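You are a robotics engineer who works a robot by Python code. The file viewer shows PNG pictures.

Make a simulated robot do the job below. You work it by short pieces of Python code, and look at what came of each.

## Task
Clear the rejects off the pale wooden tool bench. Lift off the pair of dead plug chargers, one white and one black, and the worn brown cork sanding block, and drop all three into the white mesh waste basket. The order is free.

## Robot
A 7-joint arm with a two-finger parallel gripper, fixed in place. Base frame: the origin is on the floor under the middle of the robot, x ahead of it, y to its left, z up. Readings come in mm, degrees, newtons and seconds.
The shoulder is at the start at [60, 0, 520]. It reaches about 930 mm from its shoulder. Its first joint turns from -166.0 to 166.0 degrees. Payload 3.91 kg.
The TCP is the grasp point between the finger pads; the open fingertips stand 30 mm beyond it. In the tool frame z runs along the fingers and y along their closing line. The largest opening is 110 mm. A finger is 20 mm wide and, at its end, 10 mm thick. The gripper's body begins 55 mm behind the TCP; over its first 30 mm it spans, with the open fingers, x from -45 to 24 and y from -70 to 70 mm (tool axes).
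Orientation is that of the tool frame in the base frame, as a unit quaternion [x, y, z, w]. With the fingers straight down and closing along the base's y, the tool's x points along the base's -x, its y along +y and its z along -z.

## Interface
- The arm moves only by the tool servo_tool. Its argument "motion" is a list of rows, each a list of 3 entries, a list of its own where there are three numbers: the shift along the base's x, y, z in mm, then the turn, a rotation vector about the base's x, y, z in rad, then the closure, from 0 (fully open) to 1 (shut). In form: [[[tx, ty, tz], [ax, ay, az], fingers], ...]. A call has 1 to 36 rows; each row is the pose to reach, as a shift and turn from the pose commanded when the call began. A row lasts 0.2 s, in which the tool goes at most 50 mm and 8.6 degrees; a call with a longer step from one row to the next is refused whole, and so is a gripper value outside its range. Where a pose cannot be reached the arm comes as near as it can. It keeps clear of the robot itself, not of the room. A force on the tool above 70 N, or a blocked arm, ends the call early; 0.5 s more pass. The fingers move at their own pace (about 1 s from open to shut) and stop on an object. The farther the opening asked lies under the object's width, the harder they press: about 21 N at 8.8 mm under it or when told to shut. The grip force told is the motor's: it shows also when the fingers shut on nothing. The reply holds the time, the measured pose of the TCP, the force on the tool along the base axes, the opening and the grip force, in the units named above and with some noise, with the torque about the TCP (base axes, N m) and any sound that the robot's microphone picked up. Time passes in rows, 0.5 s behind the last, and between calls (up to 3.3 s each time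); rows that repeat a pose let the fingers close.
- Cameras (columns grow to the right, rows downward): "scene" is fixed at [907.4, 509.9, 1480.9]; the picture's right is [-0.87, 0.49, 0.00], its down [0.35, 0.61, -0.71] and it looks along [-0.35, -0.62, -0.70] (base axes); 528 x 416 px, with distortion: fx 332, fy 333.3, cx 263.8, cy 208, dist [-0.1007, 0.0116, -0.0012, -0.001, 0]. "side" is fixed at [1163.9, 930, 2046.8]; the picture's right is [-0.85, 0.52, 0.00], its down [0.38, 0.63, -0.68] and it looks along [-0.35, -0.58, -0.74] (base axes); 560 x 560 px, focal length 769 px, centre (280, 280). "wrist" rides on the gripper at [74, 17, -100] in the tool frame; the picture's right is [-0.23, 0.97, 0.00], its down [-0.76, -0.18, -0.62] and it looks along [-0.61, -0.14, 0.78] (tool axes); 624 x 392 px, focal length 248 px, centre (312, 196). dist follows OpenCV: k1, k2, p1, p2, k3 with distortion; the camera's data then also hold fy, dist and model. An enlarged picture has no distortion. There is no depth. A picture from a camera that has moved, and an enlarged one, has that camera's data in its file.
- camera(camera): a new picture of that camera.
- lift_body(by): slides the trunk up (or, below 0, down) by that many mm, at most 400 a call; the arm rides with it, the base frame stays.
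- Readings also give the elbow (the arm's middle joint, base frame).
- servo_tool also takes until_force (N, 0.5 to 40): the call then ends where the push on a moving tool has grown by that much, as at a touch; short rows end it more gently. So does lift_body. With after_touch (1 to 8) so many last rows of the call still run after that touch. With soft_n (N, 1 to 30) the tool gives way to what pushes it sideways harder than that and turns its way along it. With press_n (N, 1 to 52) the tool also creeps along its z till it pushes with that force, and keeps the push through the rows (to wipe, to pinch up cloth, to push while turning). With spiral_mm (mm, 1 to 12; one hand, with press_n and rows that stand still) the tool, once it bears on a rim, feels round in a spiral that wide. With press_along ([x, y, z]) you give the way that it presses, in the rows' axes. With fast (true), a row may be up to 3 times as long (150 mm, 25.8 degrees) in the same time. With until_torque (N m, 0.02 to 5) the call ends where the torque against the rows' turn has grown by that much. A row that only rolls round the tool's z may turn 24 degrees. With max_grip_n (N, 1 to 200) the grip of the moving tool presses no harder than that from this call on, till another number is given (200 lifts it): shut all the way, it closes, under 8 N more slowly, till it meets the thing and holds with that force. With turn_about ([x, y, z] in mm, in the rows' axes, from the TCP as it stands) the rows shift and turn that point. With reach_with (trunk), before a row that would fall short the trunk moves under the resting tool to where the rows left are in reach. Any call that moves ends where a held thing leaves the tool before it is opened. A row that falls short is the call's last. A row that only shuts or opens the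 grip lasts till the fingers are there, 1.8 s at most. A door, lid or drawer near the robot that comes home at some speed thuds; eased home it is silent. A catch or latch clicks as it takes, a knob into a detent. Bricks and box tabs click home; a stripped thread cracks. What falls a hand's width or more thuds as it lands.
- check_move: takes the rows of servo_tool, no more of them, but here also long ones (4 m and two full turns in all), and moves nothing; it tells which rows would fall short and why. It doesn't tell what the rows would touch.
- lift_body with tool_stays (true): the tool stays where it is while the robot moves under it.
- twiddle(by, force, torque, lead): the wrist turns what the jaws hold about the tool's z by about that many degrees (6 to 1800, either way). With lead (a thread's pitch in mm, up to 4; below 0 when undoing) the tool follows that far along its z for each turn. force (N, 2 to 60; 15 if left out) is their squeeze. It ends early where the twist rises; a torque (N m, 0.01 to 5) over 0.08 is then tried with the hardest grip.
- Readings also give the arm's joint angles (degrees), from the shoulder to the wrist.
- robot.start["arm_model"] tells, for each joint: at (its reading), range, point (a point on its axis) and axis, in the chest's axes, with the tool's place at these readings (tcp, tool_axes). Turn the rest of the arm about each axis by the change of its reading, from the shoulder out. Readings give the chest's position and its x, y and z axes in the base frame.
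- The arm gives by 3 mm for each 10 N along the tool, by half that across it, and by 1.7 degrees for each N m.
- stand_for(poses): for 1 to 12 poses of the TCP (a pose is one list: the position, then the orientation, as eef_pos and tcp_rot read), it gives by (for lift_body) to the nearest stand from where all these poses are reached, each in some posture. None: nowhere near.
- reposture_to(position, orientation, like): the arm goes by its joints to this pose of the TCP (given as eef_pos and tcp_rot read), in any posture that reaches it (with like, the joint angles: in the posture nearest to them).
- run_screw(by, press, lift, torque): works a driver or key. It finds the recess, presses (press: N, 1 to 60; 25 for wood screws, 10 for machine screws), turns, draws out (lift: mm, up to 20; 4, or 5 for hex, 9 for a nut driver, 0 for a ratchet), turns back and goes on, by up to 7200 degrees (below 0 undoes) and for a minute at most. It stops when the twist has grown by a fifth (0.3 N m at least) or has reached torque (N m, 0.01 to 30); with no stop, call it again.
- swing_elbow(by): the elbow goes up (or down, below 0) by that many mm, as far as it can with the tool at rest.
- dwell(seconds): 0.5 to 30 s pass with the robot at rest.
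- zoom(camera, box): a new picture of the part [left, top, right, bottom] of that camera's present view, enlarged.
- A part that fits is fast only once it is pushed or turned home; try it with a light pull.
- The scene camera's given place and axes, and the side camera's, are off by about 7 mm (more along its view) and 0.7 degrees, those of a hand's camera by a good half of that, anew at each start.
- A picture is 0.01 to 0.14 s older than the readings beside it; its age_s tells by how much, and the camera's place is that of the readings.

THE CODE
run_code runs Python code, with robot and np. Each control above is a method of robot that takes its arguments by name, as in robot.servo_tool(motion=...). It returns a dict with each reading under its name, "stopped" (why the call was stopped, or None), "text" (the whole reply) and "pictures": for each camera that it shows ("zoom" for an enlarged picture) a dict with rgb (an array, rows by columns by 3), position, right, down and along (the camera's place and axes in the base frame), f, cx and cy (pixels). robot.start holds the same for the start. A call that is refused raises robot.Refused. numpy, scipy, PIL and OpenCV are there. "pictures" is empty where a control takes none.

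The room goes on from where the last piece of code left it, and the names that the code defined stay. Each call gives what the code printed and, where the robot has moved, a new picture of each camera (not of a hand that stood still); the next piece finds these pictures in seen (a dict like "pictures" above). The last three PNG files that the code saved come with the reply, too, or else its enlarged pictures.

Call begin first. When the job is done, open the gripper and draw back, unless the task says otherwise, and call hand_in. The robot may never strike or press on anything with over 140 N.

Request:
begin()

```text
The code runs in /workdir/runs/start0.
clock: 0.0
eef_pos: [434.9, 104.7, 831.2]
tcp_rot: [0.0, 1.0, -0.001, -0.001]
ft_force: [0.3, -0.5, -1.1]
ft_torque: [0.0, 0.01, 0.01]
finger_gap: 110.2
grasp_force: 0.1
joint angles: [-14.5, 5.5, 1.0, 65.7, -0.1, 108.8, 15.5]
elbow: [130.4, 18.1, 888.0]
trunk travel left (down, up): [-75.0, 115.0]
chest position: [1.2, 1.6, 519.9]
chest axes: [[1.0, 0.0, -0.0013], [0.0, 1.0, -0.0015], [0.0013, 0.0015, 1.0]]
at 0 s; pictures: scene, wrist, side
```

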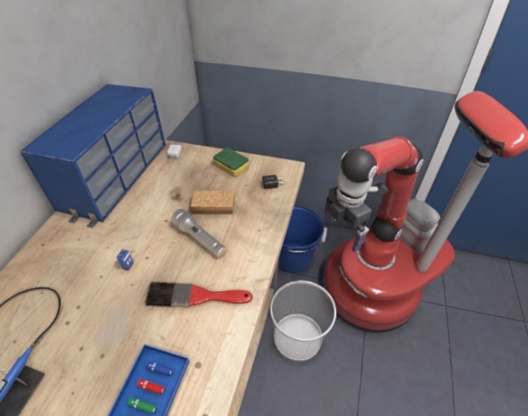

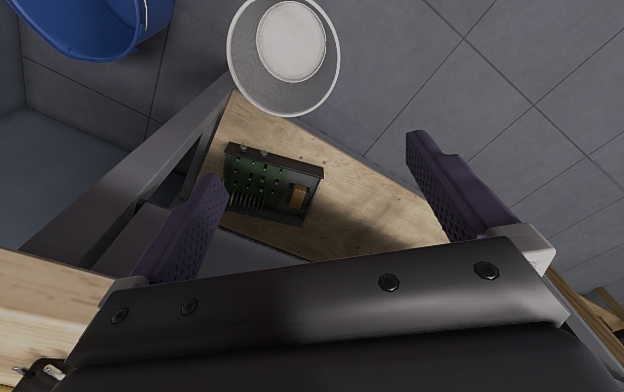

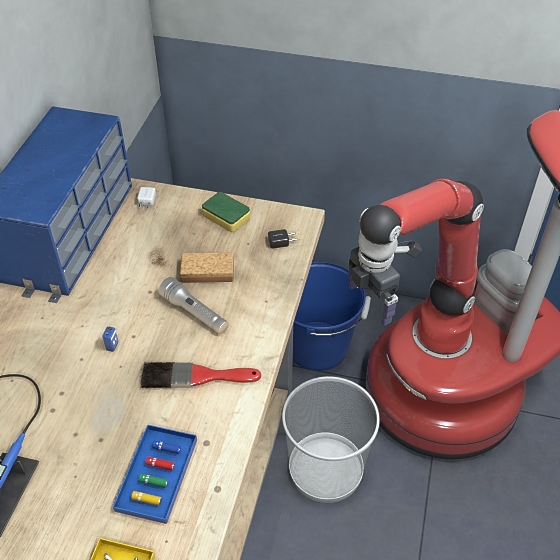

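```python
print(robot.start.keys())
print(robot.start['arm_model'])
for k,v in robot.start['pictures'].items():
    print(k,{a:b for a,b in v.items() if a!='rgb'})
from PIL import Image
z1=robot.zoom(camera='side',box=[120,160,330,350])
z2=robot.zoom(camera='scene',box=[150,125,310,265])
z3=robot.zoom(camera='side',box=[250,340,420,510])
for i,z in enumerate([z1,z2,z3]):
    p=z['pictures']['zoom']
    print({a:b for a,b in p.items() if a!='rgb'},p['rgb'].shape)
    Image.fromarray(p['rgb']).save(f'z{i}.png')
```

```text
dict_keys(['stopped', 'text', 'clock', 'eef_pos', 'tcp_rot', 'ft_force', 'ft_torque', 'finger_gap', 'grasp_force', 'joint angles', 'elbow', 'trunk travel left (down, up)', 'chest position', 'chest axes', 'pictures', 'arm_model'])
{'at': [-14.52, 5.46, 1.01, 65.7, -0.08, 108.81, 15.5], 'range': [[-164.0, 164.0], [-84.0, 118.0], [-147.0, 147.0], [2.0, 147.0], [-164.0, 164.0], [-115.0, 115.0], [-172.0, 172.0]], 'point': [[59.5, -0.5, -167.2], [59.3, -0.8, 0.3], [69.5, 1.7, 112.1], [129.8, 17.7, 369.5], [218.8, 42.2, 441.3], [433.0, 101.5, 517.6], [433.1, 101.6, 447.6]], 'axis': [[0.0013, 0.0015, -1.0], [-0.2507, 0.9681, 0.0012], [0.0909, 0.0223, 0.9956], [-0.2676, 0.9635, 0.0028], [0.9117, 0.2523, 0.3244], [-0.2672, 0.9636, 0.0015], [0.0016, 0.002, -1.0]], 'slides': [False, False, False, False, False, False, False], 'tcp': [433.3, 101.9, 312.6], 'tool_axes': [[-1.0, 0.0, -0.0016], [0.0, 1.0, 0.002], [0.0016, 0.002, -1.0]]}
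scene {'position': array([ 907.4,  509.9, 1480.9]), 'right': array([-0.8697,  0.4936,  0.    ]), 'down': array([ 0.3472,  0.6117, -0.7108]), 'along': array([-0.3509, -0.6182, -0.7034]), 'f': 332.0, 'cx': 263.8, 'cy': 208.0, 'fy': 333.3, 'dist': array([-0.1007,  0.0116, -0.0012, -0.001 ,  0.    ]), 'model': 'radial', 'age_s': 0.032}
wrist {'position': array([361.3, 122.7, 931.1]), 'right': array([ 0.2276,  0.9737, -0.0017]), 'down': array([ 0.7622, -0.1771,  0.6227]), 'along': array([ 0.606 , -0.143 , -0.7826]), 'f': 248.1, 'cx': 312.0, 'cy': 196.0, 'age_s': 0.024}
side {'position': array([1163.9,  930. , 2046.8]), 'right': array([-0.8549,  0.5189,  0.    ]), 'down': array([ 0.3824,  0.63  , -0.6759]), 'along': array([-0.3507, -0.5778, -0.737 ]), 'f': 769.3, 'cx': 280.0, 'cy': 280.0, 'age_s': 0.045}
{'position': array([1163.9,  930. , 2046.8]), 'right': array([-0.8549,  0.5189,  0.    ]), 'down': array([ 0.3824,  0.63  , -0.6759]), 'along': array([-0.3507, -0.5778, -0.737 ]), 'f': 2051.4, 'cx': 426.7, 'cy': 346.7, 'age_s': 0.045} (560, 560, 3)
{'position': array([ 907.4,  509.9, 1480.9]), 'right': array([-0.8697,  0.4936,  0.    ]), 'down': array([ 0.3472,  0.6117, -0.7108]), 'along': array([-0.3509, -0.6182, -0.7034]), 'f': 980.4, 'cx': 365.9, 'cy': 248.0, 'age_s': 0.032} (419, 528, 3)
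{'position': array([1163.9,  930. , 2046.8]), 'right': array([-0.8549,  0.5189,  0.    ]), 'down': array([ 0.3824,  0.63  , -0.6759]), 'along': array([-0.3507, -0.5778, -0.737 ]), 'f': 2534.1, 'cx': 98.8, 'cy': -197.6, 'age_s': 0.045} (560, 560, 3)
at 0 s; pictures: z0.png, z1.png, z2.png
```

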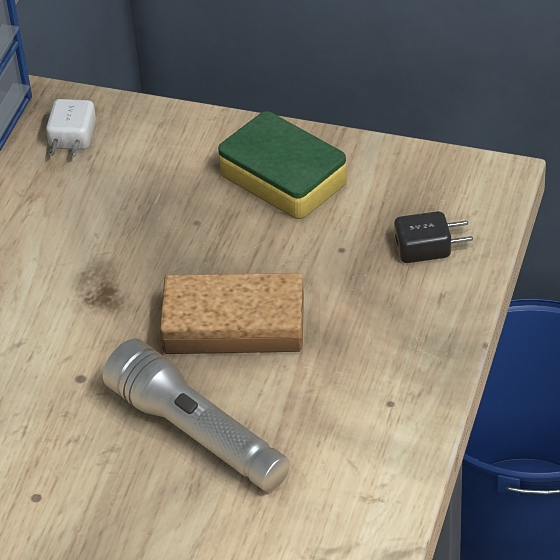

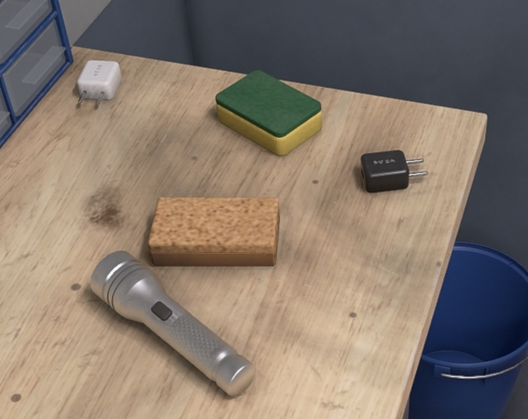

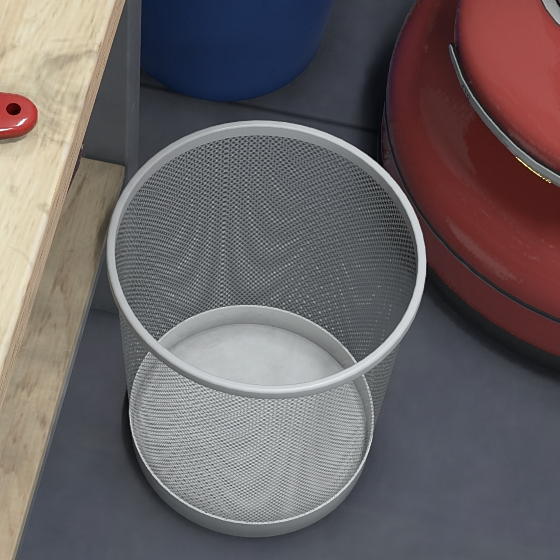

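```python
import cv2
from scipy.spatial.transform import Rotation as R
np.set_printoptions(precision=1,suppress=True)
def ray(p,u,v):
    if 'dist' in p and p.get('dist') is not None:
        K=np.array([[p['f'],0,p['cx']],[0,p.get('fy',p['f']),p['cy']],[0,0,1.]])
        x,y=cv2.undistortPoints(np.array([[[u,v]]],float),K,np.array(p['dist']))[0,0]
    else:
        x=(u-p['cx'])/p['f'];y=(v-p['cy'])/p['f']
    d=np.array(p['along'])+x*np.array(p['right'])+y*np.array(p['down'])
    return np.array(p['position'],float),d/np.linalg.norm(d)
def onz(p,u,v,z):
    o,d=ray(p,u,v);return o+d*(z-o[2])/d[2]
def tri(*obs):
    A=np.zeros((3,3));b=np.zeros(3);rs=[]
    for p,u,v in obs:
        o,d=ray(p,u,v);M=np.eye(3)-np.outer(d,d);A+=M;b+=M@o;rs.append((o,M))
    X=np.linalg.solve(A,b)
    return X,[round(float(np.linalg.norm(M@(X-o))),1) for o,M in rs]
def proj(p,X):
    d=np.array(X,float)-p['position'];z=d@p['along']
    x=d@p['right']/z;y=d@p['down']/z
    if p.get('dist') is not None:
        k1,k2,p1,p2,k3=p['dist'];r2=x*x+y*y;s=1+k1*r2+k2*r2*r2
        x,y=x*s+2*p1*x*y+p2*(r2+2*x*x),y*s+p1*(r2+2*y*y)+2*p2*x*y
    return np.array([p['cx']+p['f']*x,p['cy']+p.get('fy',p['f'])*y])
A=z1['pictures']['zoom'];B=z2['pictures']['zoom'];C=z3['pictures']['zoom']
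S0=robot.start['pictures']
for n,a,b in [('corner',(545,160),(487,114)),('white',(71,113),(99,73)),('black',(421,225),(384,161)),('cork TL',(165,275),(158,198)),('cork TR',(302,274),(279,199)),('cork BR',(302,337),(277,251)),('cork BL',(162,338),(150,250)),('knot',(342,250),(315,182)),('knot2',(390,404),(352,315)),('knot3',(36,498),(16,397))]:
    print(n,tri((A,*a),(B,*b)))
print('basket bottom',tri((S0['side'],326,466),(S0['scene'],298,337),(S0['wrist'],291,41)))
print('basket rim',tri((S0['side'],331,418),(S0['scene'],303,310),(S0['wrist'],283,55)))
for n,a in [('bl',(104,455)),('brush',(255,374))]: pass
print('brush hole',tri((S0['side'],254,373),(S0['scene'],246,296)))
```

```text
corner (array([440.8, -78.9, 922.4]), [1.5, 1.5])
white (array([ 731.8, -361.5,  896.2]), [3.0, 3.0])
black (array([581.7, -35.4, 955.1]), [1.1, 1.1])
cork TL (array([ 749.7, -145.8,  897.8]), [3.6, 3.6])
cork TR (array([668.6, -65.5, 924.6]), [3.5, 3.5])
cork BR (array([692.9, -22.4, 909.2]), [4.9, 4.9])
cork BL (array([ 776.1, -101.6,  882.2]), [4.5, 4.5])
knot (array([630.8, -70.9, 924.8]), [2.4, 2.4])
knot2 (array([681. ,  86.7, 931.4]), [3.8, 3.8])
knot3 (array([917.7, -41.2, 838.8]), [3.0, 3.0])
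basket bottom (array([451.2,  26.3,  -6.9]), [7.3, 9.3, 4.7])
basket rim (array([449.9,  25.8, 252. ]), [5.9, 7.9, 3.7])
brush hole (array([751.8, 154.4, 823.2]), [0.4, 0.4])
at 0 s; pictures: none, as the robot has not moved
```

```python
w=robot.zoom(camera='wrist',box=[0,240,200,392])['pictures']['zoom']
Image.fromarray(w['rgb']).save('w.png')
print({a:b for a,b in w.items() if a!='rgb'})
for z in (700,750,800,850,900):
    print(z,onz(A,421,225,z+25),onz(B,384,161,z+25),'corner',onz(A,545,160,z),onz(B,487,114,z))
print(tri((S0['wrist'],35,375),(S0['side'],281,238),(S0['scene'],271,181)))
```

```text
{'position': array([361.3, 122.7, 931.1]), 'right': array([ 0.2,  1. , -0. ]), 'down': array([ 0.8, -0.2,  0.6]), 'along': array([ 0.6, -0.1, -0.8]), 'f': 639.8, 'cx': 804.6, 'cy': -113.5, 'age_s': 0.024}
700 [ 460.2 -239.5  725. ] [ 437.8 -273.2  725. ] corner [ 297.  -276.7  700. ] [ 255.9 -315.6  700. ]
750 [ 486.8 -195.3  775. ] [ 468.9 -221.4  775. ] corner [ 329.2 -231.9  750. ] [ 297.6 -262.7  750. ]
800 [ 513.4 -151.   825. ] [ 500.  -169.6  825. ] corner [ 361.3 -187.1  800. ] [ 339.3 -209.8  800. ]
850 [ 540.1 -106.8  875. ] [ 531.  -117.8  875. ] corner [ 393.5 -142.3  850. ] [ 381.1 -157.   850. ]
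900 [566.7 -62.6 925. ] [562.1 -66.  925. ] corner [425.7 -97.5 900. ] [ 422.8 -104.1  900. ]
(array([ 527.2, -114.8,  865.1]), [9.7, 10.3, 1.8])
at 0 s; pictures: w.png
```

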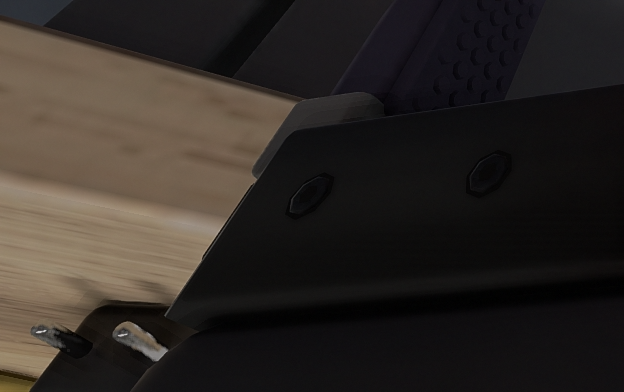

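```python
for uv in [(325,210),(290,335),(255,455),(225,555),(135,180)]:
    print(uv,onz(S0['side'],*uv,850))
for n,a in [('white',(71,113)),('black',(421,225)),('cork',(233,306)),('sponge',(283,155))]:
    print(n,onz(A,*a,875))
print('drawer corner', onz(S0['side'],131,186,850), onz(S0['side'],68,293,850))
last={'eef_pos':robot.start['eef_pos'],'tcp_rot':robot.start['tcp_rot']}
print(robot.check_move(motion=[[[0,0,100],[0,0,0],0],[[0,0,150],[0,0,0],0],[[0,0,200],[0,0,0],0]])['text'])
```

```text
(325, 210) [ 392.3 -141.5  850. ]
(290, 335) [654.2 128.4 850. ]
(255, 455) [846.9 323.6 850. ]
(225, 555) [976.9 453.4 850. ]
(135, 180) [ 722.8 -466.6  850. ]
white [ 727.1 -383.   875. ]
black [ 540.1 -106.8  875. ]
cork [ 714.4 -105.3  875. ]
sponge [ 596.  -240.4  875. ]
drawer corner [ 739.9 -451.3  850. ] [ 990.2 -205.6  850. ]
would fall short: row 1, 2, 3 (row 1: joint 6 at its end (1 is at the shoulder); short by 70.0 mm and 0.0 degrees; no clear posture reaches the last pose from here; with reach_with the robot looks for a place from which the rows are in reach)
at 0 s; pictures: scene, wrist, side
```

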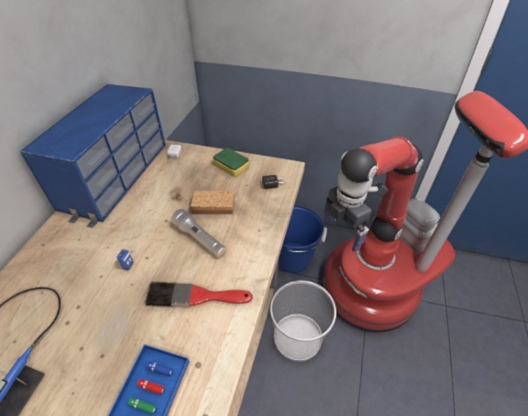

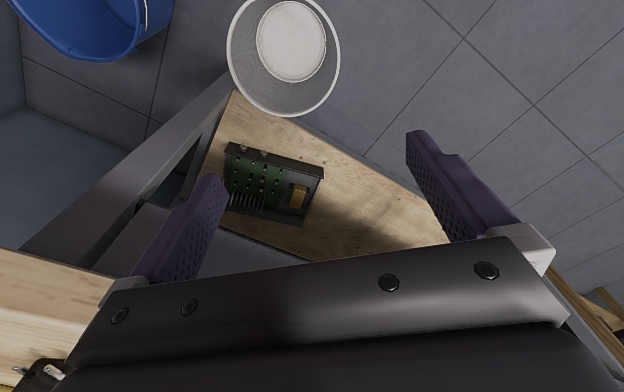

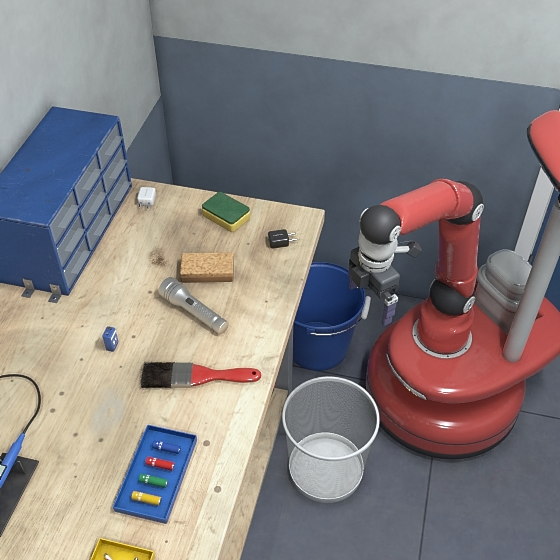

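```python
AM=robot.start['arm_model']
Q0=np.array(AM['at']);RNG=np.array(AM['range']);PT=np.array(AM['point']);AX=np.array(AM['axis']);AX/=np.linalg.norm(AX,axis=1)[:,None]
T0=np.array(AM['tcp']);R0=np.array(AM['tool_axes']).T
def fk(q,chest,allp=False):
    Rm=np.eye(3);t=np.zeros(3);pts=[]
    for i in range(7):
        pts.append(Rm@PT[i]+t)
        Ri=R.from_rotvec(AX[i]*np.radians(q[i]-Q0[i])).as_matrix()
        t=t+Rm@(PT[i]-Ri@PT[i]);Rm=Rm@Ri
    p=Rm@T0+t+chest;Rt=Rm@R0
    if allp:return p,Rt,np.array(pts)+chest
    return p,Rt
from scipy.optimize import least_squares
def ik(p,Rt,chest,q0,m=2,w=0.02):
    def f(q):
        a,b=fk(q,chest)
        return np.r_[a-p,R.from_matrix(b@Rt.T).as_rotvec()*300,w*(q-q0)]
    q0=np.clip(q0,RNG[:,0]+m+.01,RNG[:,1]-m-.01)
    s=least_squares(f,q0,bounds=(RNG[:,0]+m,RNG[:,1]-m))
    e=f(s.x)
    return s.x,np.linalg.norm(e[:3]),np.degrees(np.linalg.norm(e[3:6])/300)
def show(r):
    global last
    last=r
    print('stop',r['stopped'],'| pos',np.array(r['eef_pos']),'rot',np.round(r['tcp_rot'],3).tolist(),'F',np.array(r['ft_force']),'gap',r['finger_gap'],'grip',r['grasp_force'],'q',np.array(r['joint angles']),'trunk',r.get('trunk travel left (down, up)'))
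r=robot.lift_body(by=112);show(r);print(r['text'])
```

```text
stop None | pos [436.9 105.1 943. ] rot [0.0, 1.0, -0.001, -0.001] F [0.5 1.2 0.3] gap 110.2 grip 0.0 q [-15.5   5.5  -0.1  65.8   0.  108.7  15.4] trunk [-187.0, 3.0]
clock: 1.9
eef_pos: [436.9, 105.1, 943.0]
tcp_rot: [0.0, 1.0, -0.001, -0.001]
ft_force: [0.5, 1.2, 0.3]
ft_torque: [-0.03, 0.01, 0.01]
finger_gap: 110.2
grasp_force: 0.0
joint angles: [-15.5, 5.5, -0.1, 65.8, 0.0, 108.7, 15.4]
elbow: [129.7, 21.3, 1002.2]
trunk travel left (down, up): [-187.0, 3.0]
chest position: [1.7, 0.6, 632.6]
chest axes: [[1.0, 0.0, -0.0014], [0.0, 1.0, -0.0016], [0.0014, 0.0016, 1.0]]
at 2 s; pictures: scene, wrist, side
```

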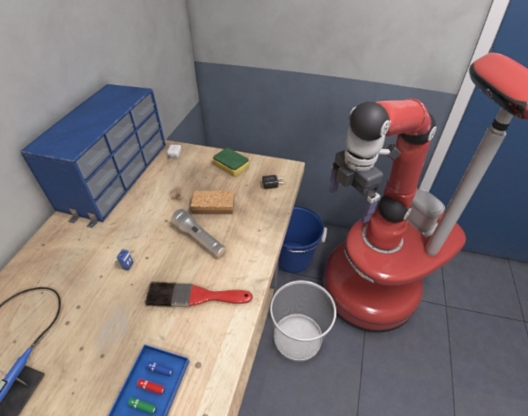

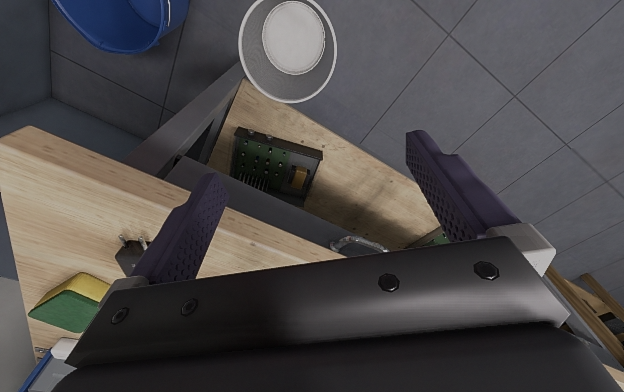

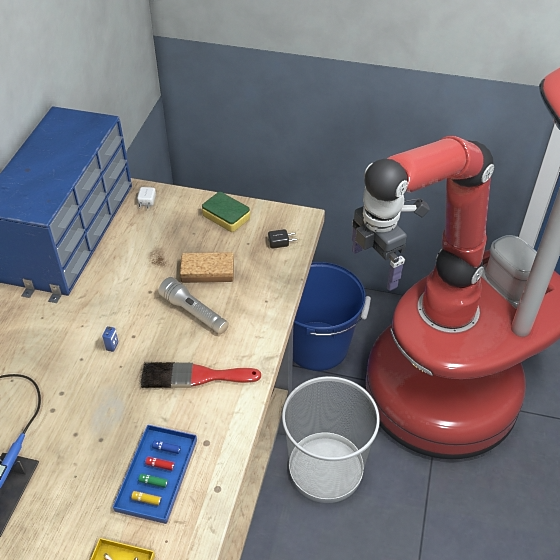

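```python
W1=seen['wrist']
print('corner',tri((W1,0,139),(A,545,160),(B,487,114)))
print('blk',tri((W1,130,252),(A,421,232),(B,384,168)))
print('basket bot',tri((W1,293,38),(S0['wrist'],291,41),(S0['side'],326,466),(S0['scene'],298,337)))
# rim circle fit
rimC=[(108,258),(426,262),(262,122),(270,396),(150,165),(380,165),(150,352),(385,355)]
rimW=[(238,45),(337,55),(290,103),(255,88),(322,88),(248,10),(325,15)]
rimW0=[(227,48),(340,62),(287,118),(245,100),(325,100),(240,10),(328,18)]
def res(x):
    o=[]
    for p,pts in((C,rimC),(W1,rimW),(S0['wrist'],rimW0)):
        for uv in pts:o.append(np.linalg.norm(onz(p,*uv,x[2])[:2]-x[:2])-x[3])
    return np.array(o)
s=least_squares(res,[450,26,260,120]);print(s.x,res(s.x))
CH=np.array(last['chest position']);qn=np.array(last['joint angles'])
print(fk(qn,CH)[0])
def ori(close_deg,lean_deg,lean_dir_deg):
    # tool down, with tool x toward heading close_deg+180 ; then lean so the fingers point toward lean_dir
    Rt=R.from_euler('z',close_deg,degrees=True).as_matrix()@np.diag([-1,1,-1.])
    d=np.radians(lean_dir_deg);ax=np.array([np.sin(d),-np.cos(d),0])
    return R.from_rotvec(ax*np.radians(lean_deg)).as_matrix()@Rt
for n,p in [('black',[540,-107,875]),('cork',[714,-105,875]),('white',[727,-383,875])]:
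    h=np.degrees(np.arctan2(p[1],p[0]-60))
    for lean in (0,10,20,30,40,50):
        for dz in (0,70):
            q,e,a=ik(np.array(p)+[0,0,dz],ori(h,lean,h),CH,qn);print(n,lean,dz,q,round(e,1),round(a,1))
```

```text
corner (array([ 391.9, -143.2,  857.1]), [1.8, 6.4, 4.8])
blk (array([ 531. , -120.6,  862. ]), [6.4, 8.0, 2.2])
basket bot (array([451.5,  26.6,  -6.2]), [0.4, 4.6, 7.3, 9.3])
[460.9  29.3 265.4 133.2] [-7.   1.2 -4.8  0.2 -9.7  0.2 -0.9  1.8  3.4  0.2  0.1  4.6 -3.4  2.6
 -3.2  0.4  1.1  4.8  7.7  2.1 -1.  -0.3]
[435.5 102.6 944.4]
black 0 0 [  6.8  19.5  -8.8  59.1   2.9 101.6  -2. ] 0.0 0.0
black 0 70 [ 12.3  23.2  -0.4  42.2   0.1 113.   -0. ] 9.7 1.7
black 10 0 [  4.1  12.8 -11.   69.3   2.7  88.2  -1.9] 0.0 0.0
black 10 70 [  7.2  18.1  -8.7  49.1   3.1 103.   -1.7] 0.0 0.0
black 20 0 [  1.3   6.6 -12.7  78.8   1.8  74.8  -1.3] 0.0 0.0
black 20 70 [  3.6  10.4 -11.5  61.8   2.6  88.   -1.6] 0.0 0.0
black 30 0 [ -1.2   0.9 -13.9  87.8   0.2  61.3  -0.1] 0.0 0.0
black 30 70 [  0.2   3.7 -13.3  72.8   1.2  73.6  -0.8] 0.0 0.0
black 40 0 [ -3.2  -4.  -14.6  96.4  -2.2  47.5   1.7] 0.0 0.0
black 40 70 [ -2.5  -2.1 -14.3  82.8  -1.2  59.3   0.8] 0.0 0.0
black 50 0 [ -4.5  -8.2 -14.7 104.6  -5.9  33.5   4.8] 0.0 0.0
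black 50 70 [ -4.5  -7.1 -14.6  92.   -4.4  45.    3.3] 0.0 0.0
cork 0 0 [  7.7  49.4 -11.3  12.1   9.8 112.4  -1.2] 55.1 6.3
cork 0 70 [  8.9  44.7  -1.3  12.4   1.  113.   -0.1] 86.2 9.9
cork 10 0 [  8.4  48.5  -5.5  12.1   4.8 105.7  -0.6] 31.0 3.8
cork 10 70 [  7.8  44.1  -9.3  12.1   8.  106.6  -0.9] 61.9 7.4
cork 20 0 [ 8.8 47.8 -1.7 12.2  1.4 99.2 -0.2] 6.9 0.9
cork 20 70 [ 8.1 43.4 -6.7 12.1  5.8 99.9 -0.7] 37.5 4.7
cork 30 0 [ 7.4 32.9 -3.9 42.4  2.6 74.9 -1. ] 0.0 0.0
cork 30 70 [ 8.6 42.9 -3.  12.1  2.6 93.3 -0.3] 13.1 1.7
cork 40 0 [ 5.8 24.6 -5.5 59.4  3.3 56.1 -1.7] 0.0 0.0
cork 40 70 [ 7.5 31.  -3.7 36.6  2.5 72.5 -0.8] 0.0 0.0
cork 50 0 [ 4.9 19.2 -5.9 71.9  3.5 39.1 -2.2] 0.0 0.0
cork 50 70 [ 5.6 22.  -5.8 55.9  3.4 52.3 -1.7] 0.0 0.0
white 0 0 [ 27.7  52.9 -18.3  12.1  16.5 100.9  -1.9] 117.1 14.6
white 0 70 [ 28.2  48.6 -13.2  12.1  11.7 101.6  -1.3] 144.5 18.0
white 10 0 [ 27.8  52.5 -16.9  12.1  15.5  94.1  -1.7] 92.0 11.8
white 10 70 [ 28.   48.2 -14.6  12.1  13.1  94.8  -1.5] 119.1 15.3
white 20 0 [ 28.1  52.2 -14.9  12.1  13.7  87.3  -1.5] 67.3 8.8
white 20 70 [ 27.8  48.  -16.3  12.1  14.9  88.   -1.6] 94.3 12.3
white 30 0 [28.8 52.1 -8.9 12.1  8.3 80.4 -0.9] 42.9 5.6
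white 30 70 [ 27.8  48.  -15.8  12.1  14.6  81.2  -1.6] 69.9 9.1
white 40 0 [29.3 52.2 -4.6 12.1  4.3 73.3 -0.5] 18.8 2.4
white 40 70 [ 28.5  48.1 -10.6  12.1   9.9  74.1  -1.1] 45.8 5.9
white 50 0 [28.6 44.8 -4.5 28.6  4.1 56.6 -1.1] 0.0 0.0
white 50 70 [29.1 48.4 -5.4 12.1  5.  66.8 -0.6] 21.9 2.7
at 2 s; pictures: none, as the robot has not moved
```

```python
for n,pts,z in [('cork',[(165,275),(302,274),(302,337),(162,338)],880),('white top',[(52,99),(97,100),(92,131),(45,130)],875),('white pins',[(48,156),(71,157)],863),('black top',[(393,214),(445,210),(450,235),(398,240)],875),('black pins',[(468,223),(472,239)],863)]:
    P=np.array([onz(A,*uv,z) for uv in pts]);print(n,P.tolist().__repr__()[:0],P[:,:2].round(0).tolist())
    for i in range(len(P)):
        d=P[(i+1)%len(P)]-P[i];print('   ',round(np.linalg.norm(d),1),round(np.degrees(np.arctan2(d[1],d[0])),1))
for p,h,lean,ld in [([540,-107,1010],145,30,-20),([600,-150,1030],145,45,-25),([560,-100,1060],145,45,-20),([714,-105,880],145,35,-35),([727,-383,880],145,50,-35),([540,-107,880],145,10,-35)]:
    for q7 in (-150,150):
        q0=qn.copy();q0[6]=q7
        q,e,a=ik(np.array(p),ori(h,lean,ld),CH,q0);print(p,q7,q,round(e,1),round(a,1))
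```

```text
cork  [[747.0, -159.0], [653.0, -104.0], [686.0, -44.0], [779.0, -99.0]]
    109.2 149.3
    68.5 61.1
    108.4 -30.7
    68.5 -118.3
white top  [[734.0, -409.0], [701.0, -387.0], [721.0, -352.0], [755.0, -374.0]]
    39.4 146.8
    40.6 58.9
    40.5 -33.1
    40.6 -122.7
white pins  [[763.0, -356.0], [746.0, -344.0]]
    19.9 145.1
    19.9 -34.9
black top  [[553.0, -130.0], [514.0, -112.0], [526.0, -85.0], [565.0, -102.0]]
    43.1 155.1
    29.7 66.3
    42.8 -23.4
    30.8 -113.0
black pins  [[499.0, -99.0], [506.0, -82.0]]
    19.1 67.9
    19.1 -112.1
[540, -107, 1010] -150 [   1.6    9.7  -11.9   53.3   -1.7   87.4 -158.2] 0.0 0.0
[540, -107, 1010] 150 [ -26.9   45.4 -126.8   54.    79.5  113.   170. ] 1.2 0.2
[600, -150, 1030] -150 [   3.9   13.7  -12.3   50.4   -4.7   71.9 -160.1] 0.0 0.0
[600, -150, 1030] 150 [ -21.3   48.4 -127.    52.1   89.1   98.3  170. ] 2.6 0.5
[560, -100, 1060] -150 [  -1.4    7.6  -11.6   52.6   -6.2   75.6 -155.4] 0.0 0.0
[560, -100, 1060] 150 [ -29.1   46.8 -134.6   56.8   89.7  103.9  170. ] 7.4 1.4
[714, -105, 880] -150 [  -1.1   32.3  -10.7   44.4  -10.8   72.7 -151.1] 0.0 0.0
[714, -105, 880] 150 [ -24.5   65.4 -123.1   58.2   89.9   93.4  170. ] 21.6 4.4
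[727, -383, 880] -150 [  31.7   46.7   13.5   24.6  -18.6   59.8 -170. ] 0.0 0.0
[727, -383, 880] 150 [ 12.5  58.3 -94.2  28.4  85.7  69.9 170. ] 2.2 0.3
[540, -107, 880] -150 [   2.2   13.6  -11.5   67.4   -1.1   90.1 -158.3] 0.0 0.0
[540, -107, 880] 150 [ -36.5   41.4 -100.6   67.4   46.9  103.7  170. ] 0.0 0.0
at 2 s; pictures: none, as the robot has not moved
```

```python
def cur():
    return np.array(last['eef_pos'],float),R.from_quat(last['tcp_rot']).as_matrix()
def rows_to(wps,g,step=35,astep=6.5,ease=True):
    p0,Rs=cur();rows=[];pa,Ra=p0,Rs
    for p,Rt in wps:
        p=np.array(p,float);Rt=Ra if Rt is None else Rt
        rv=R.from_matrix(Rt@Ra.T).as_rotvec()
        n=max(1,int(np.ceil(max(np.linalg.norm(p-pa)/step,np.degrees(np.linalg.norm(rv))/astep))))
        for i in range(1,n+1):
            s=i/n;pi=pa+(p-pa)*s;Ri=R.from_rotvec(rv*s).as_matrix()@Ra
            rows.append([(pi-p0).tolist(),R.from_matrix(Ri@Rs.T).as_rotvec().tolist(),g])
        pa,Ra=p,Rt
    return rows
def go(wps,g,step=35,astep=6.5,check=True,force=False,**kw):
    rows=rows_to(wps,g,step,astep)
    assert len(rows)<=36,len(rows)
    if check:
        t=robot.check_move(motion=rows)['text']
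        if 'fall short' in t and not t.startswith('no '):
            print('CHECK:',t)
            if not force:return None
    r=robot.servo_tool(motion=rows,**kw);show(r);return r
print(robot.check_move(motion=rows_to([(cur()[0],ori(145,0,0))],0))['text'])
r=go([(cur()[0],ori(145,0,0))],0)
if r: r=go([([470,40,1030],ori(145,25,-10)),([540,-100,1060],ori(145,42,-22))],0)
```

```text
every row is in reach
stop None | pos [434.5 104.  942.8] rot [0.953, -0.302, 0.0, 0.003] F [-0.1 -0.4  0.1] gap 110.2 grip 0.1 q [  -8.     5.3    8.6   65.9   -1.   109.  -128.6] trunk [-187.0, 3.0]
stop None | pos [ 539.8 -101.2 1062.1] rot [0.891, -0.279, 0.357, 0.028] F [-0.5 -0.2 -0.6] gap 110.2 grip 0.0 q [   6.5    6.9   -2.4   51.1   -8.6   81.  -155.9] trunk [-187.0, 3.0]
at 10 s; pictures: scene, wrist, side
```

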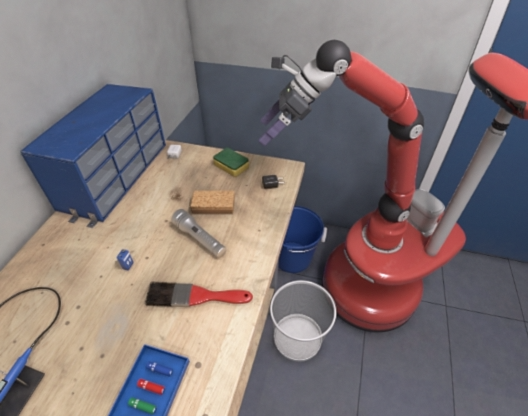

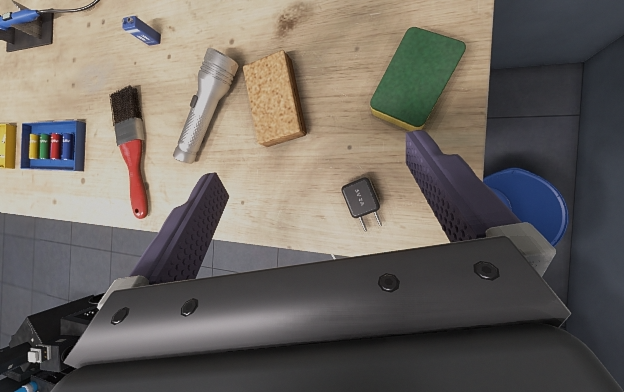

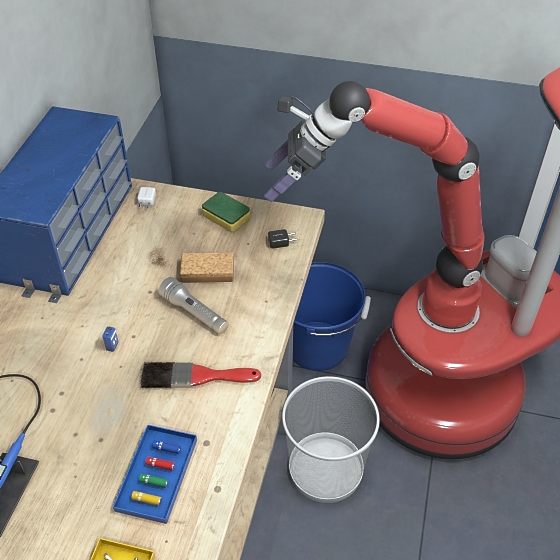

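```python
W2=seen['wrist']
def zm(cam,box,name):
    p=robot.zoom(camera=cam,box=box)['pictures']['zoom'];Image.fromarray(p['rgb']).save(name+'.png');return p
W2b=zm('wrist',[300,160,420,240],'a')
W2c=zm('wrist',[190,35,370,155],'b')
print(W2['position'],W2['along'])
r=go([([650,-230,1040],ori(145,58,-28))],0)
W3=robot.camera(camera='wrist')['pictures']['wrist']
```

```text
[ 513.  -126.4 1181.8] [ 0.2  0.2 -1. ]
stop None | pos [ 650.9 -229.5 1037.8] rot [0.835, -0.264, 0.475, 0.089] F [-0.2 -0.6 -0.2] gap 110.2 grip 0.1 q [  15.8   19.3   -5.3   46.6   -6.    56.7 -164.3] trunk [-187.0, 3.0]
at 12 s; pictures: scene, wrist, side, a.png, b.png
```

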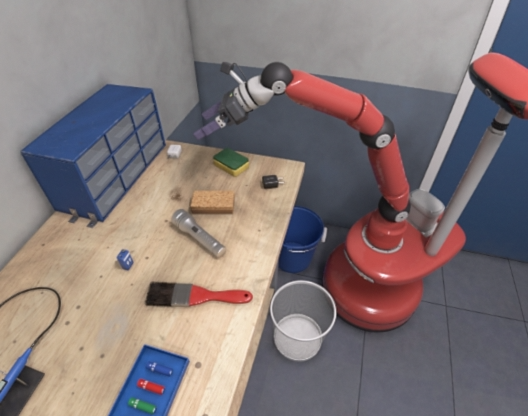

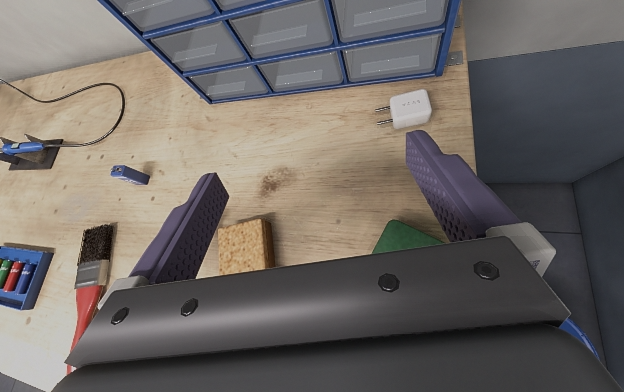

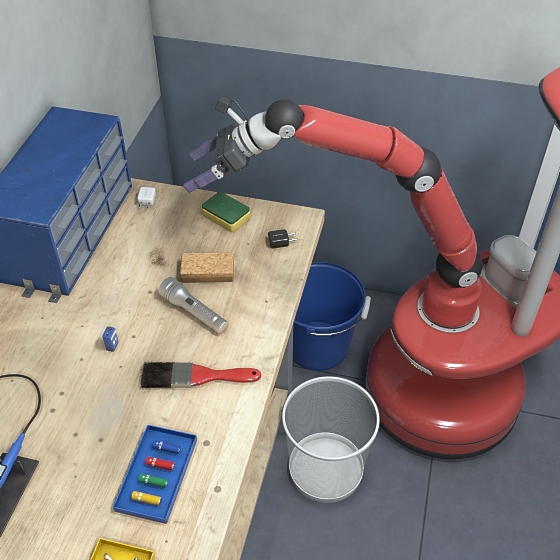

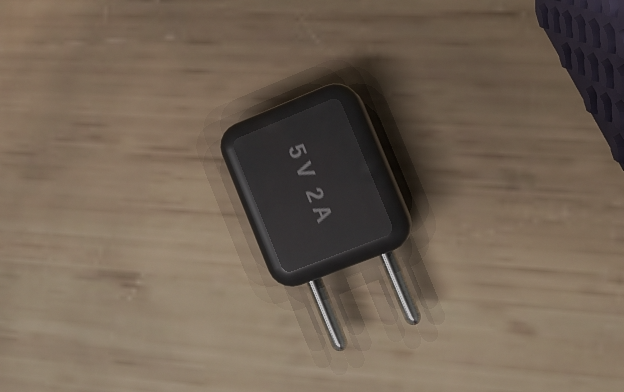

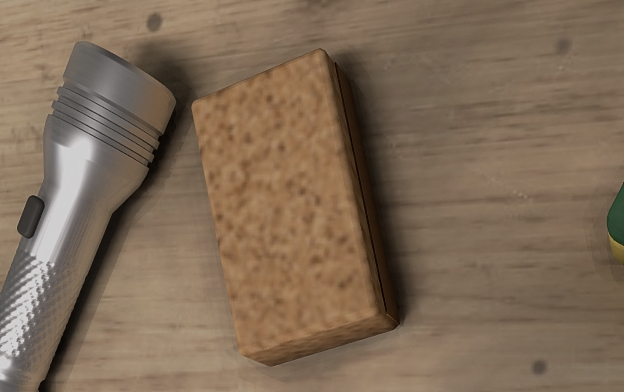

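```python
W3b=zm('wrist',[350,60,480,145],'a')
W3c=zm('wrist',[190,150,370,280],'b')
print('cork far L',tri((W2c,193,102),(W3,219,229)),tri((W2c,193,102),(A,162,338)))
print('cork far R',tri((W2c,322,48),(W3,261,218)),tri((W2c,322,48),(A,165,275)))
print('cork near R',tri((W2c,385,314),(A,302,274)))
print('cork near L',tri((W2c,242,355),(A,302,337)))
print('stain',tri((W2,289,20),(W3,271,184),(A,100,290)))
print('knot',tri((W2c,539,367),(A,342,250)))
print('knot',tri((W2c,154,22),(A,80,379)))
print('knot',tri((W2c,562,46),(A,197,223)))
print('pin',tri((W2b,416,323),(A,468,223)),tri((W2b,341,349),(A,472,239)))
print('blk top',tri((W2b,311,184),(A,421,226)))
```

```text
cork far L (array([ 768.4, -106.4,  887.9]), [1.5, 1.5]) (array([ 778.7, -103.9,  876.4]), [1.6, 1.6])
cork far R (array([ 740.4, -158. ,  886.1]), [1.4, 1.4]) (array([ 746.8, -158.4,  880.4]), [0.4, 0.4])
cork near R (array([ 650.1, -105.6,  876. ]), [1.8, 1.8])
cork near L (array([683.4, -48.3, 874.1]), [0.3, 0.3])
stain (array([ 788.6, -192.9,  855.3]), [2.0, 4.0, 2.3])
knot (array([ 596.9, -135.6,  850.4]), [1.9, 1.9])
knot (array([ 844.5, -115.3,  854.3]), [0.3, 0.3])
knot (array([ 686. , -228.3,  850.1]), [0.0, 0.0])
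pin (array([495.2, -98.4, 862.4]), [3.8, 3.8]) (array([502.5, -79.9, 863.1]), [4.1, 4.1])
blk top (array([ 537.7, -103.6,  875.2]), [3.7, 3.7])
at 12 s; pictures: a.png, b.png
```

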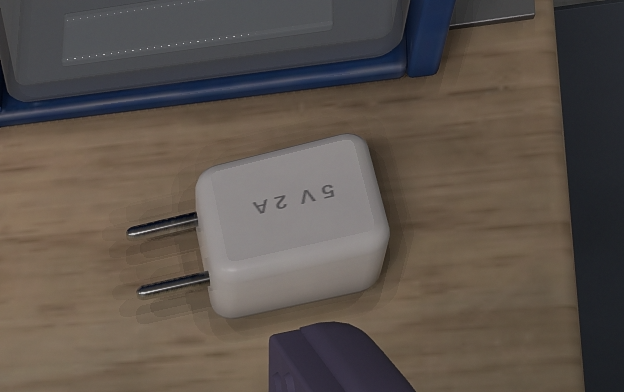

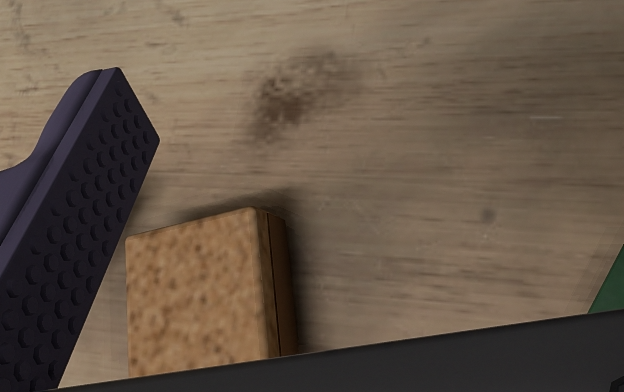

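```python
def outline(n,p,pts,z):
    P=np.array([onz(p,*uv,z) for uv in pts]);print(n,P[:,:2].round(0).tolist(),'mean',P.mean(0))
    for i in range(len(P)):
        d=P[(i+1)%len(P)]-P[i];print('   ',round(np.linalg.norm(d),1),round(np.degrees(np.arctan2(d[1],d[0])),1))
    return P
outline('blk top',W2b,[(232,137),(339,96),(391,232),(283,275)],875)
outline('blk pins',W2b,[(416,323),(341,349)],863)
outline('cork',W2c,[(193,102),(322,48),(385,314),(242,355)],880)
outline('white top',W3b,[(209,173),(355,140),(376,225),(227,263)],875)
outline('white pins',W3b,[(127,233),(138,293)],863)
print(tri((W3b,127,233),(A,48,156)),tri((W3b,138,293),(A,71,157)),tri((W3b,293,200),(A,70,113)))
outline('cabinet base',W3,[(443,75),(210,102)],851)
outline('torch',W2c,[(78,42),(175,97),(150,175),(115,212),(50,380)],870)
outline('sponge',W2,[(410,26),(467,42),(420,128),(370,104)],880)
outline('edge',W2,[(0,213),(150,232),(340,257),(484,175),(495,0)],851)
```

```text
blk top [[557.0, -95.0], [546.0, -121.0], [513.0, -108.0], [522.0, -81.0]] mean [ 534.6 -101.4  875. ]
    28.4 -111.6
    35.8 158.5
    28.5 71.0
    37.1 -21.6
blk pins [[492.0, -97.0], [499.0, -78.0]] mean [495.4 -87.4 863. ]
    20.0 69.6
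    20.0 -110.4
cork [[777.0, -105.0], [747.0, -158.0], [647.0, -105.0], [680.0, -50.0]] mean [ 712.6 -104.4  880. ]
    61.0 -119.9
    113.3 151.9
    64.3 59.0
    112.0 -29.8
white top [[746.0, -380.0], [724.0, -410.0], [703.0, -394.0], [723.0, -364.0]] mean [ 724. -387.  875.]
    36.8 -126.6
    26.7 144.3
    36.7 56.8
    28.9 -35.5
white pins [[756.0, -359.0], [740.0, -348.0]] mean [ 748.  -353.3  863. ]
    20.1 145.2
    20.1 -34.8
(array([ 760.4, -362.4,  856.2]), [0.5, 0.5]) (array([ 743.8, -351. ,  856. ]), [0.7, 0.7]) (array([ 725.8, -390.2,  869.4]), [0.3, 0.3])
cabinet base [[734.0, -456.0], [1000.0, -197.0]] mean [ 867.  -326.4  851. ]
    371.7 44.2
    371.7 -135.8
torch [[854.0, -84.0], [795.0, -100.0], [779.0, -69.0], [780.0, -45.0], [749.0, 31.0]] mean [791.3 -53.3 870. ]
    61.7 -164.9
    35.5 116.9
    23.5 86.2
    82.7 112.5
    156.5 -47.5
sponge [[642.0, -275.0], [583.0, -298.0], [548.0, -204.0], [609.0, -185.0]] mean [ 595.3 -240.4  880. ]
    63.7 -158.7
    99.9 110.3
    64.0 17.0
    95.1 -69.8
edge [[1048.0, 523.0], [732.0, 209.0], [494.0, -27.0], [461.0, -222.0], [602.0, -364.0]] mean [667.7  24.  851. ]
    445.2 -135.1
    335.0 -135.3
    198.3 -99.6
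    199.8 -45.2
    992.7 63.3
at 12 s; pictures: none, as the robot has not moved
```

```python
CH=np.array(last['chest position'])
u=np.array([np.cos(np.radians(-29.5)),np.sin(np.radians(-29.5)),0])
Rc=ori(150.5,31,-29.5)
Pc=np.array([712,-104,886.])-12*u
pre=Pc-75*Rc[:,2]
for p in (Pc,pre):print(p,ik(p,Rc,CH,np.array(last['joint angles'])))
r=go([([640,-130,1000],ori(148,42,-29)),(pre,Rc)],0.2,step=25,astep=4)
```

```text
[701.6 -98.1 886. ] (array([   2.7,   31.9,   -4.6,   42.3,   -9.7,   77.3, -156.8]), np.float64(0.004796127100543865), np.float64(0.0009236340456850903))
[667.9 -79.1 950.3] (array([   1.1,   31.7,   -5.1,   30.6,   -9.9,   89.3, -157.7]), np.float64(0.014553542010651841), np.float64(0.002281548635994783))
stop None | pos [665.4 -77.  950.3] rot [0.932, -0.243, 0.261, 0.065] F [ 0.3 -0.2  0.8] gap 88.2 grip 0.0 q [   2.2   30.    -2.3   33.3  -11.4   87.9 -157. ] trunk [-187.0, 3.0]
at 14 s; pictures: scene, wrist, side
```

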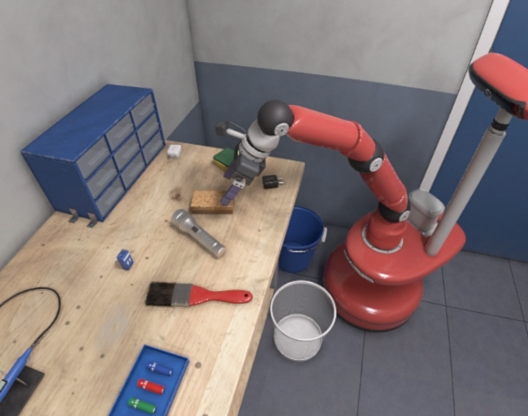

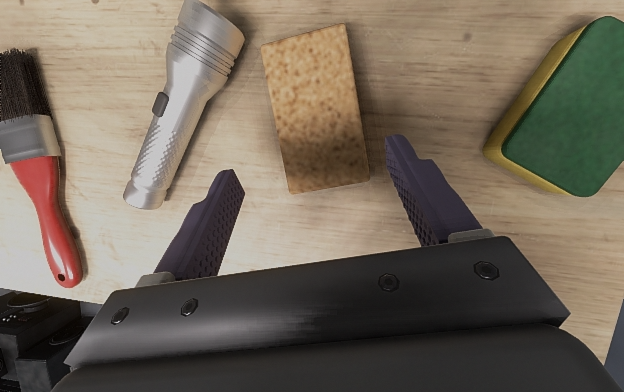

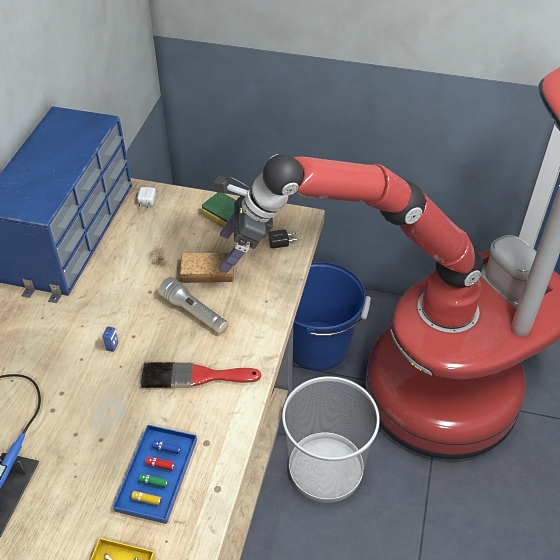

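```python
W4=seen['wrist']
for a,b in [((193,102),(262,46)),((322,48),(346,23)),((385,314),(369,179)),((242,355),(290,193))]:
    print(tri((W2c,*a),(W4,*b)))
outline('cork',W4,[(262,46),(346,23),(369,179),(290,193)],880)
print('knot',tri((W2c,562,46),(W4,467,37)))
def overlay(p,poses,gap,name,sc=2):
    im=cv2.resize(p['rgb'],None,fx=sc,fy=sc,interpolation=cv2.INTER_CUBIC).copy()
    for (P,Rt),col in zip(poses,[(0,255,0),(255,0,0),(0,255,255)]):
        for s in (-1,1):
            for z in (30,0):
                pts=[proj(p,P+Rt@np.array([x,s*(gap/2+y),z]))*sc for x,y in ((-10,0),(10,0),(10,10),(-10,10))]
                cv2.polylines(im,[np.round(pts).astype(np.int32)],True,col,1)
    Image.fromarray(im).save(name+'.png')
overlay(W4,[cur(),(Pc,Rc)],88,'o')
```

```text
(array([ 764.5, -106.5,  894.6]), [0.3, 0.3])
(array([ 735.2, -156.9,  895.3]), [0.4, 0.4])
(array([ 645. , -105. ,  883.9]), [0.1, 0.1])
(array([675.4, -52.2, 888.1]), [0.5, 0.5])
cork [[773.0, -107.0], [741.0, -162.0], [645.0, -105.0], [676.0, -51.0]] mean [ 708.5 -106.3  880. ]
    63.1 -119.7
    112.3 149.4
    62.7 60.2
    112.2 -30.4
knot (array([ 678.4, -223.9,  865.1]), [0.2, 0.2])
at 14 s; pictures: o.png
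```

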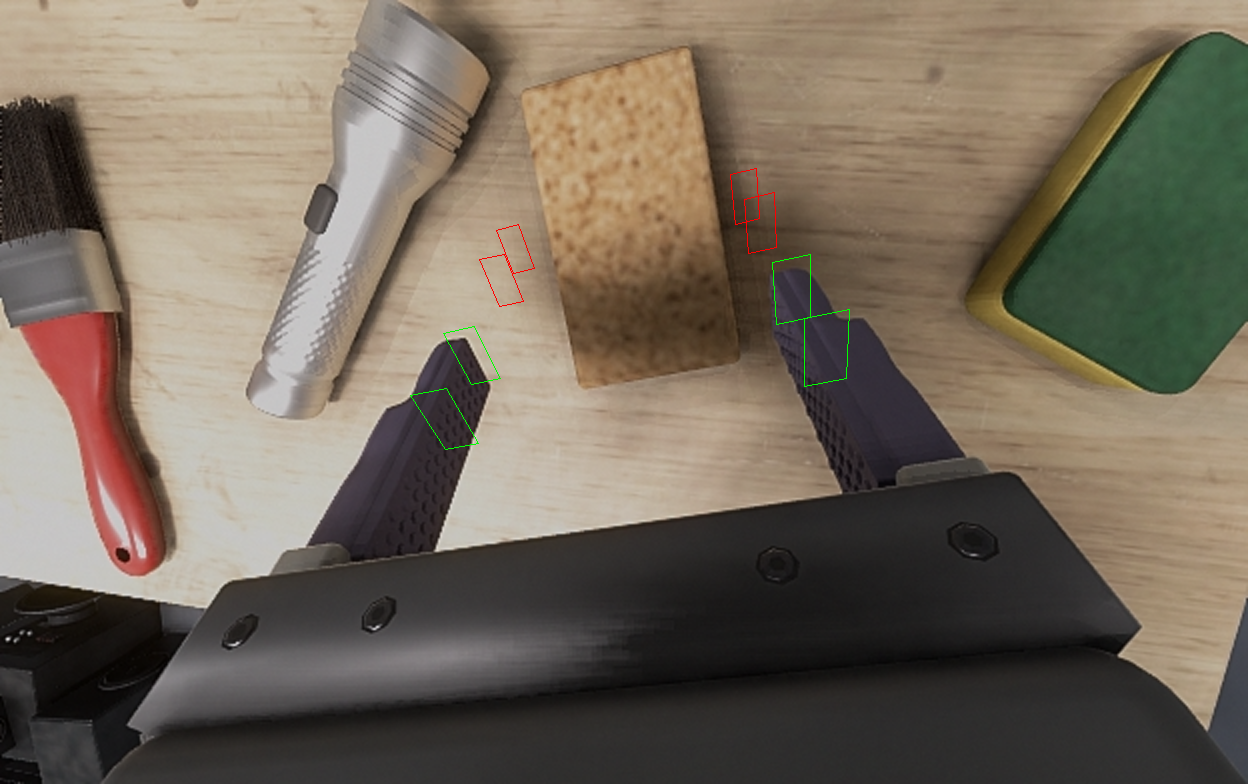

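```python
Rc=ori(150,31,-30)
Pc=np.array([709,-106.5,888.])-12*u
r=go([(Pc-40*Rc[:,2],Rc),(Pc,Rc)],0.2,step=10,until_force=4)
print(r['text'])
```

```text
stop stopped in row 9: the force on the tool changed by as much as was asked; the commanded pose now lies on the row's line, as far along as the tool got | pos [ 698.5 -100.8  890.6] rot [0.931, -0.252, 0.255, 0.069] F [-0.3  0.6  2.8] gap 88.1 grip 0.1 q [   4.1   31.8   -2.2   41.1  -11.3   78.7 -156. ] trunk [-188.0, 2.0]
clock: 18.0
eef_pos: [698.5, -100.8, 890.6]
tcp_rot: [0.931, -0.252, 0.255, 0.069]
ft_force: [-0.3, 0.6, 2.8]
ft_torque: [0.0, 0.02, 0.0]
finger_gap: 88.1
grasp_force: 0.1
joint angles: [4.1, 31.8, -2.2, 41.1, -11.3, 78.7, -156.0]
elbow: [285.1, -18.3, 932.0]
joints allow a turn about the tool's z of: [340.0, -20.0]
trunk travel left (down, up): [-188.0, 2.0]
chest position: [0.6, 1.1, 632.4]
chest axes: [[1.0, 0.0, -0.0024], [0.0, 1.0, -0.0009], [0.0024, 0.0009, 1.0]]
stopped in row 9: the force on the tool changed by as much as was asked; the commanded pose now lies on the row's line, as far along as the tool got
at 18 s; pictures: scene, wrist, side
```

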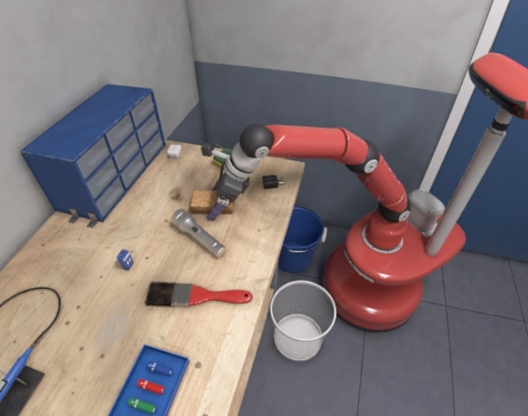

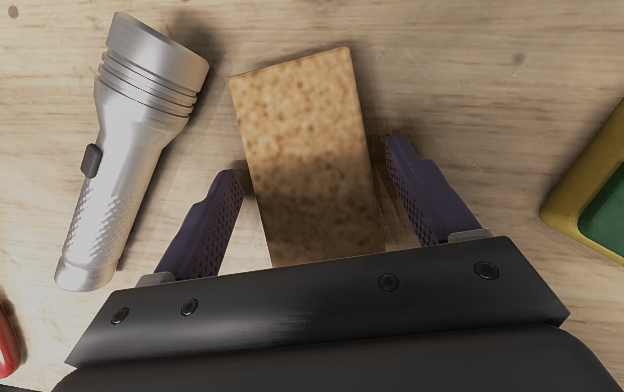

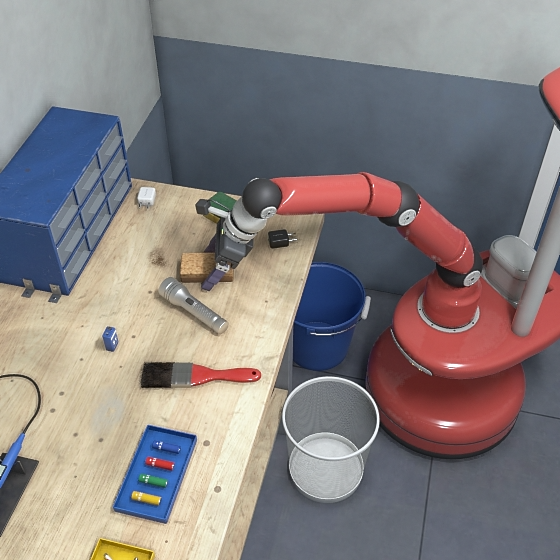

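```python
ZB=860
r=robot.servo_tool(motion=[[[0,0,3],[0,0,0],0.2],[[0,0,3],[0,0,0],0.2]]);show(r)
r=robot.servo_tool(motion=[[[0,0,0],[0,0,0],1.0]]*4,max_grip_n=20);show(r)
p,Rt=cur()
if 50<r['finger_gap']<70:
    r=go([(p+[-3,2,20],Rt),(p+[-40,20,70],Rt)],1.0,step=12)
```

```text
stop None | pos [ 699.9 -101.9  893.1] rot [0.931, -0.252, 0.255, 0.069] F [ 0.7 -0.6  0.1] gap 88.2 grip 0.1 q [   4.3   32.1   -2.2   40.3  -11.2   79.3 -156.2] trunk [-188.0, 2.0]
stop None | pos [ 699.6 -102.   894.1] rot [0.931, -0.252, 0.254, 0.071] F [ 0.4 -0.2 -0.2] gap 61.6 grip 21.6 q [   4.2   32.4   -2.2   39.6  -11.3   79.9 -156.3] trunk [-188.0, 2.0]
stop None | pos [659.6 -80.4 965. ] rot [0.931, -0.252, 0.254, 0.071] F [ 0.2  0.6 -0.1] gap 61.6 grip 21.0 q [   2.6   32.8   -2.1   25.2  -12.    93.9 -157.6] trunk [-188.0, 2.0]
at 23 s; pictures: scene, wrist, side
```

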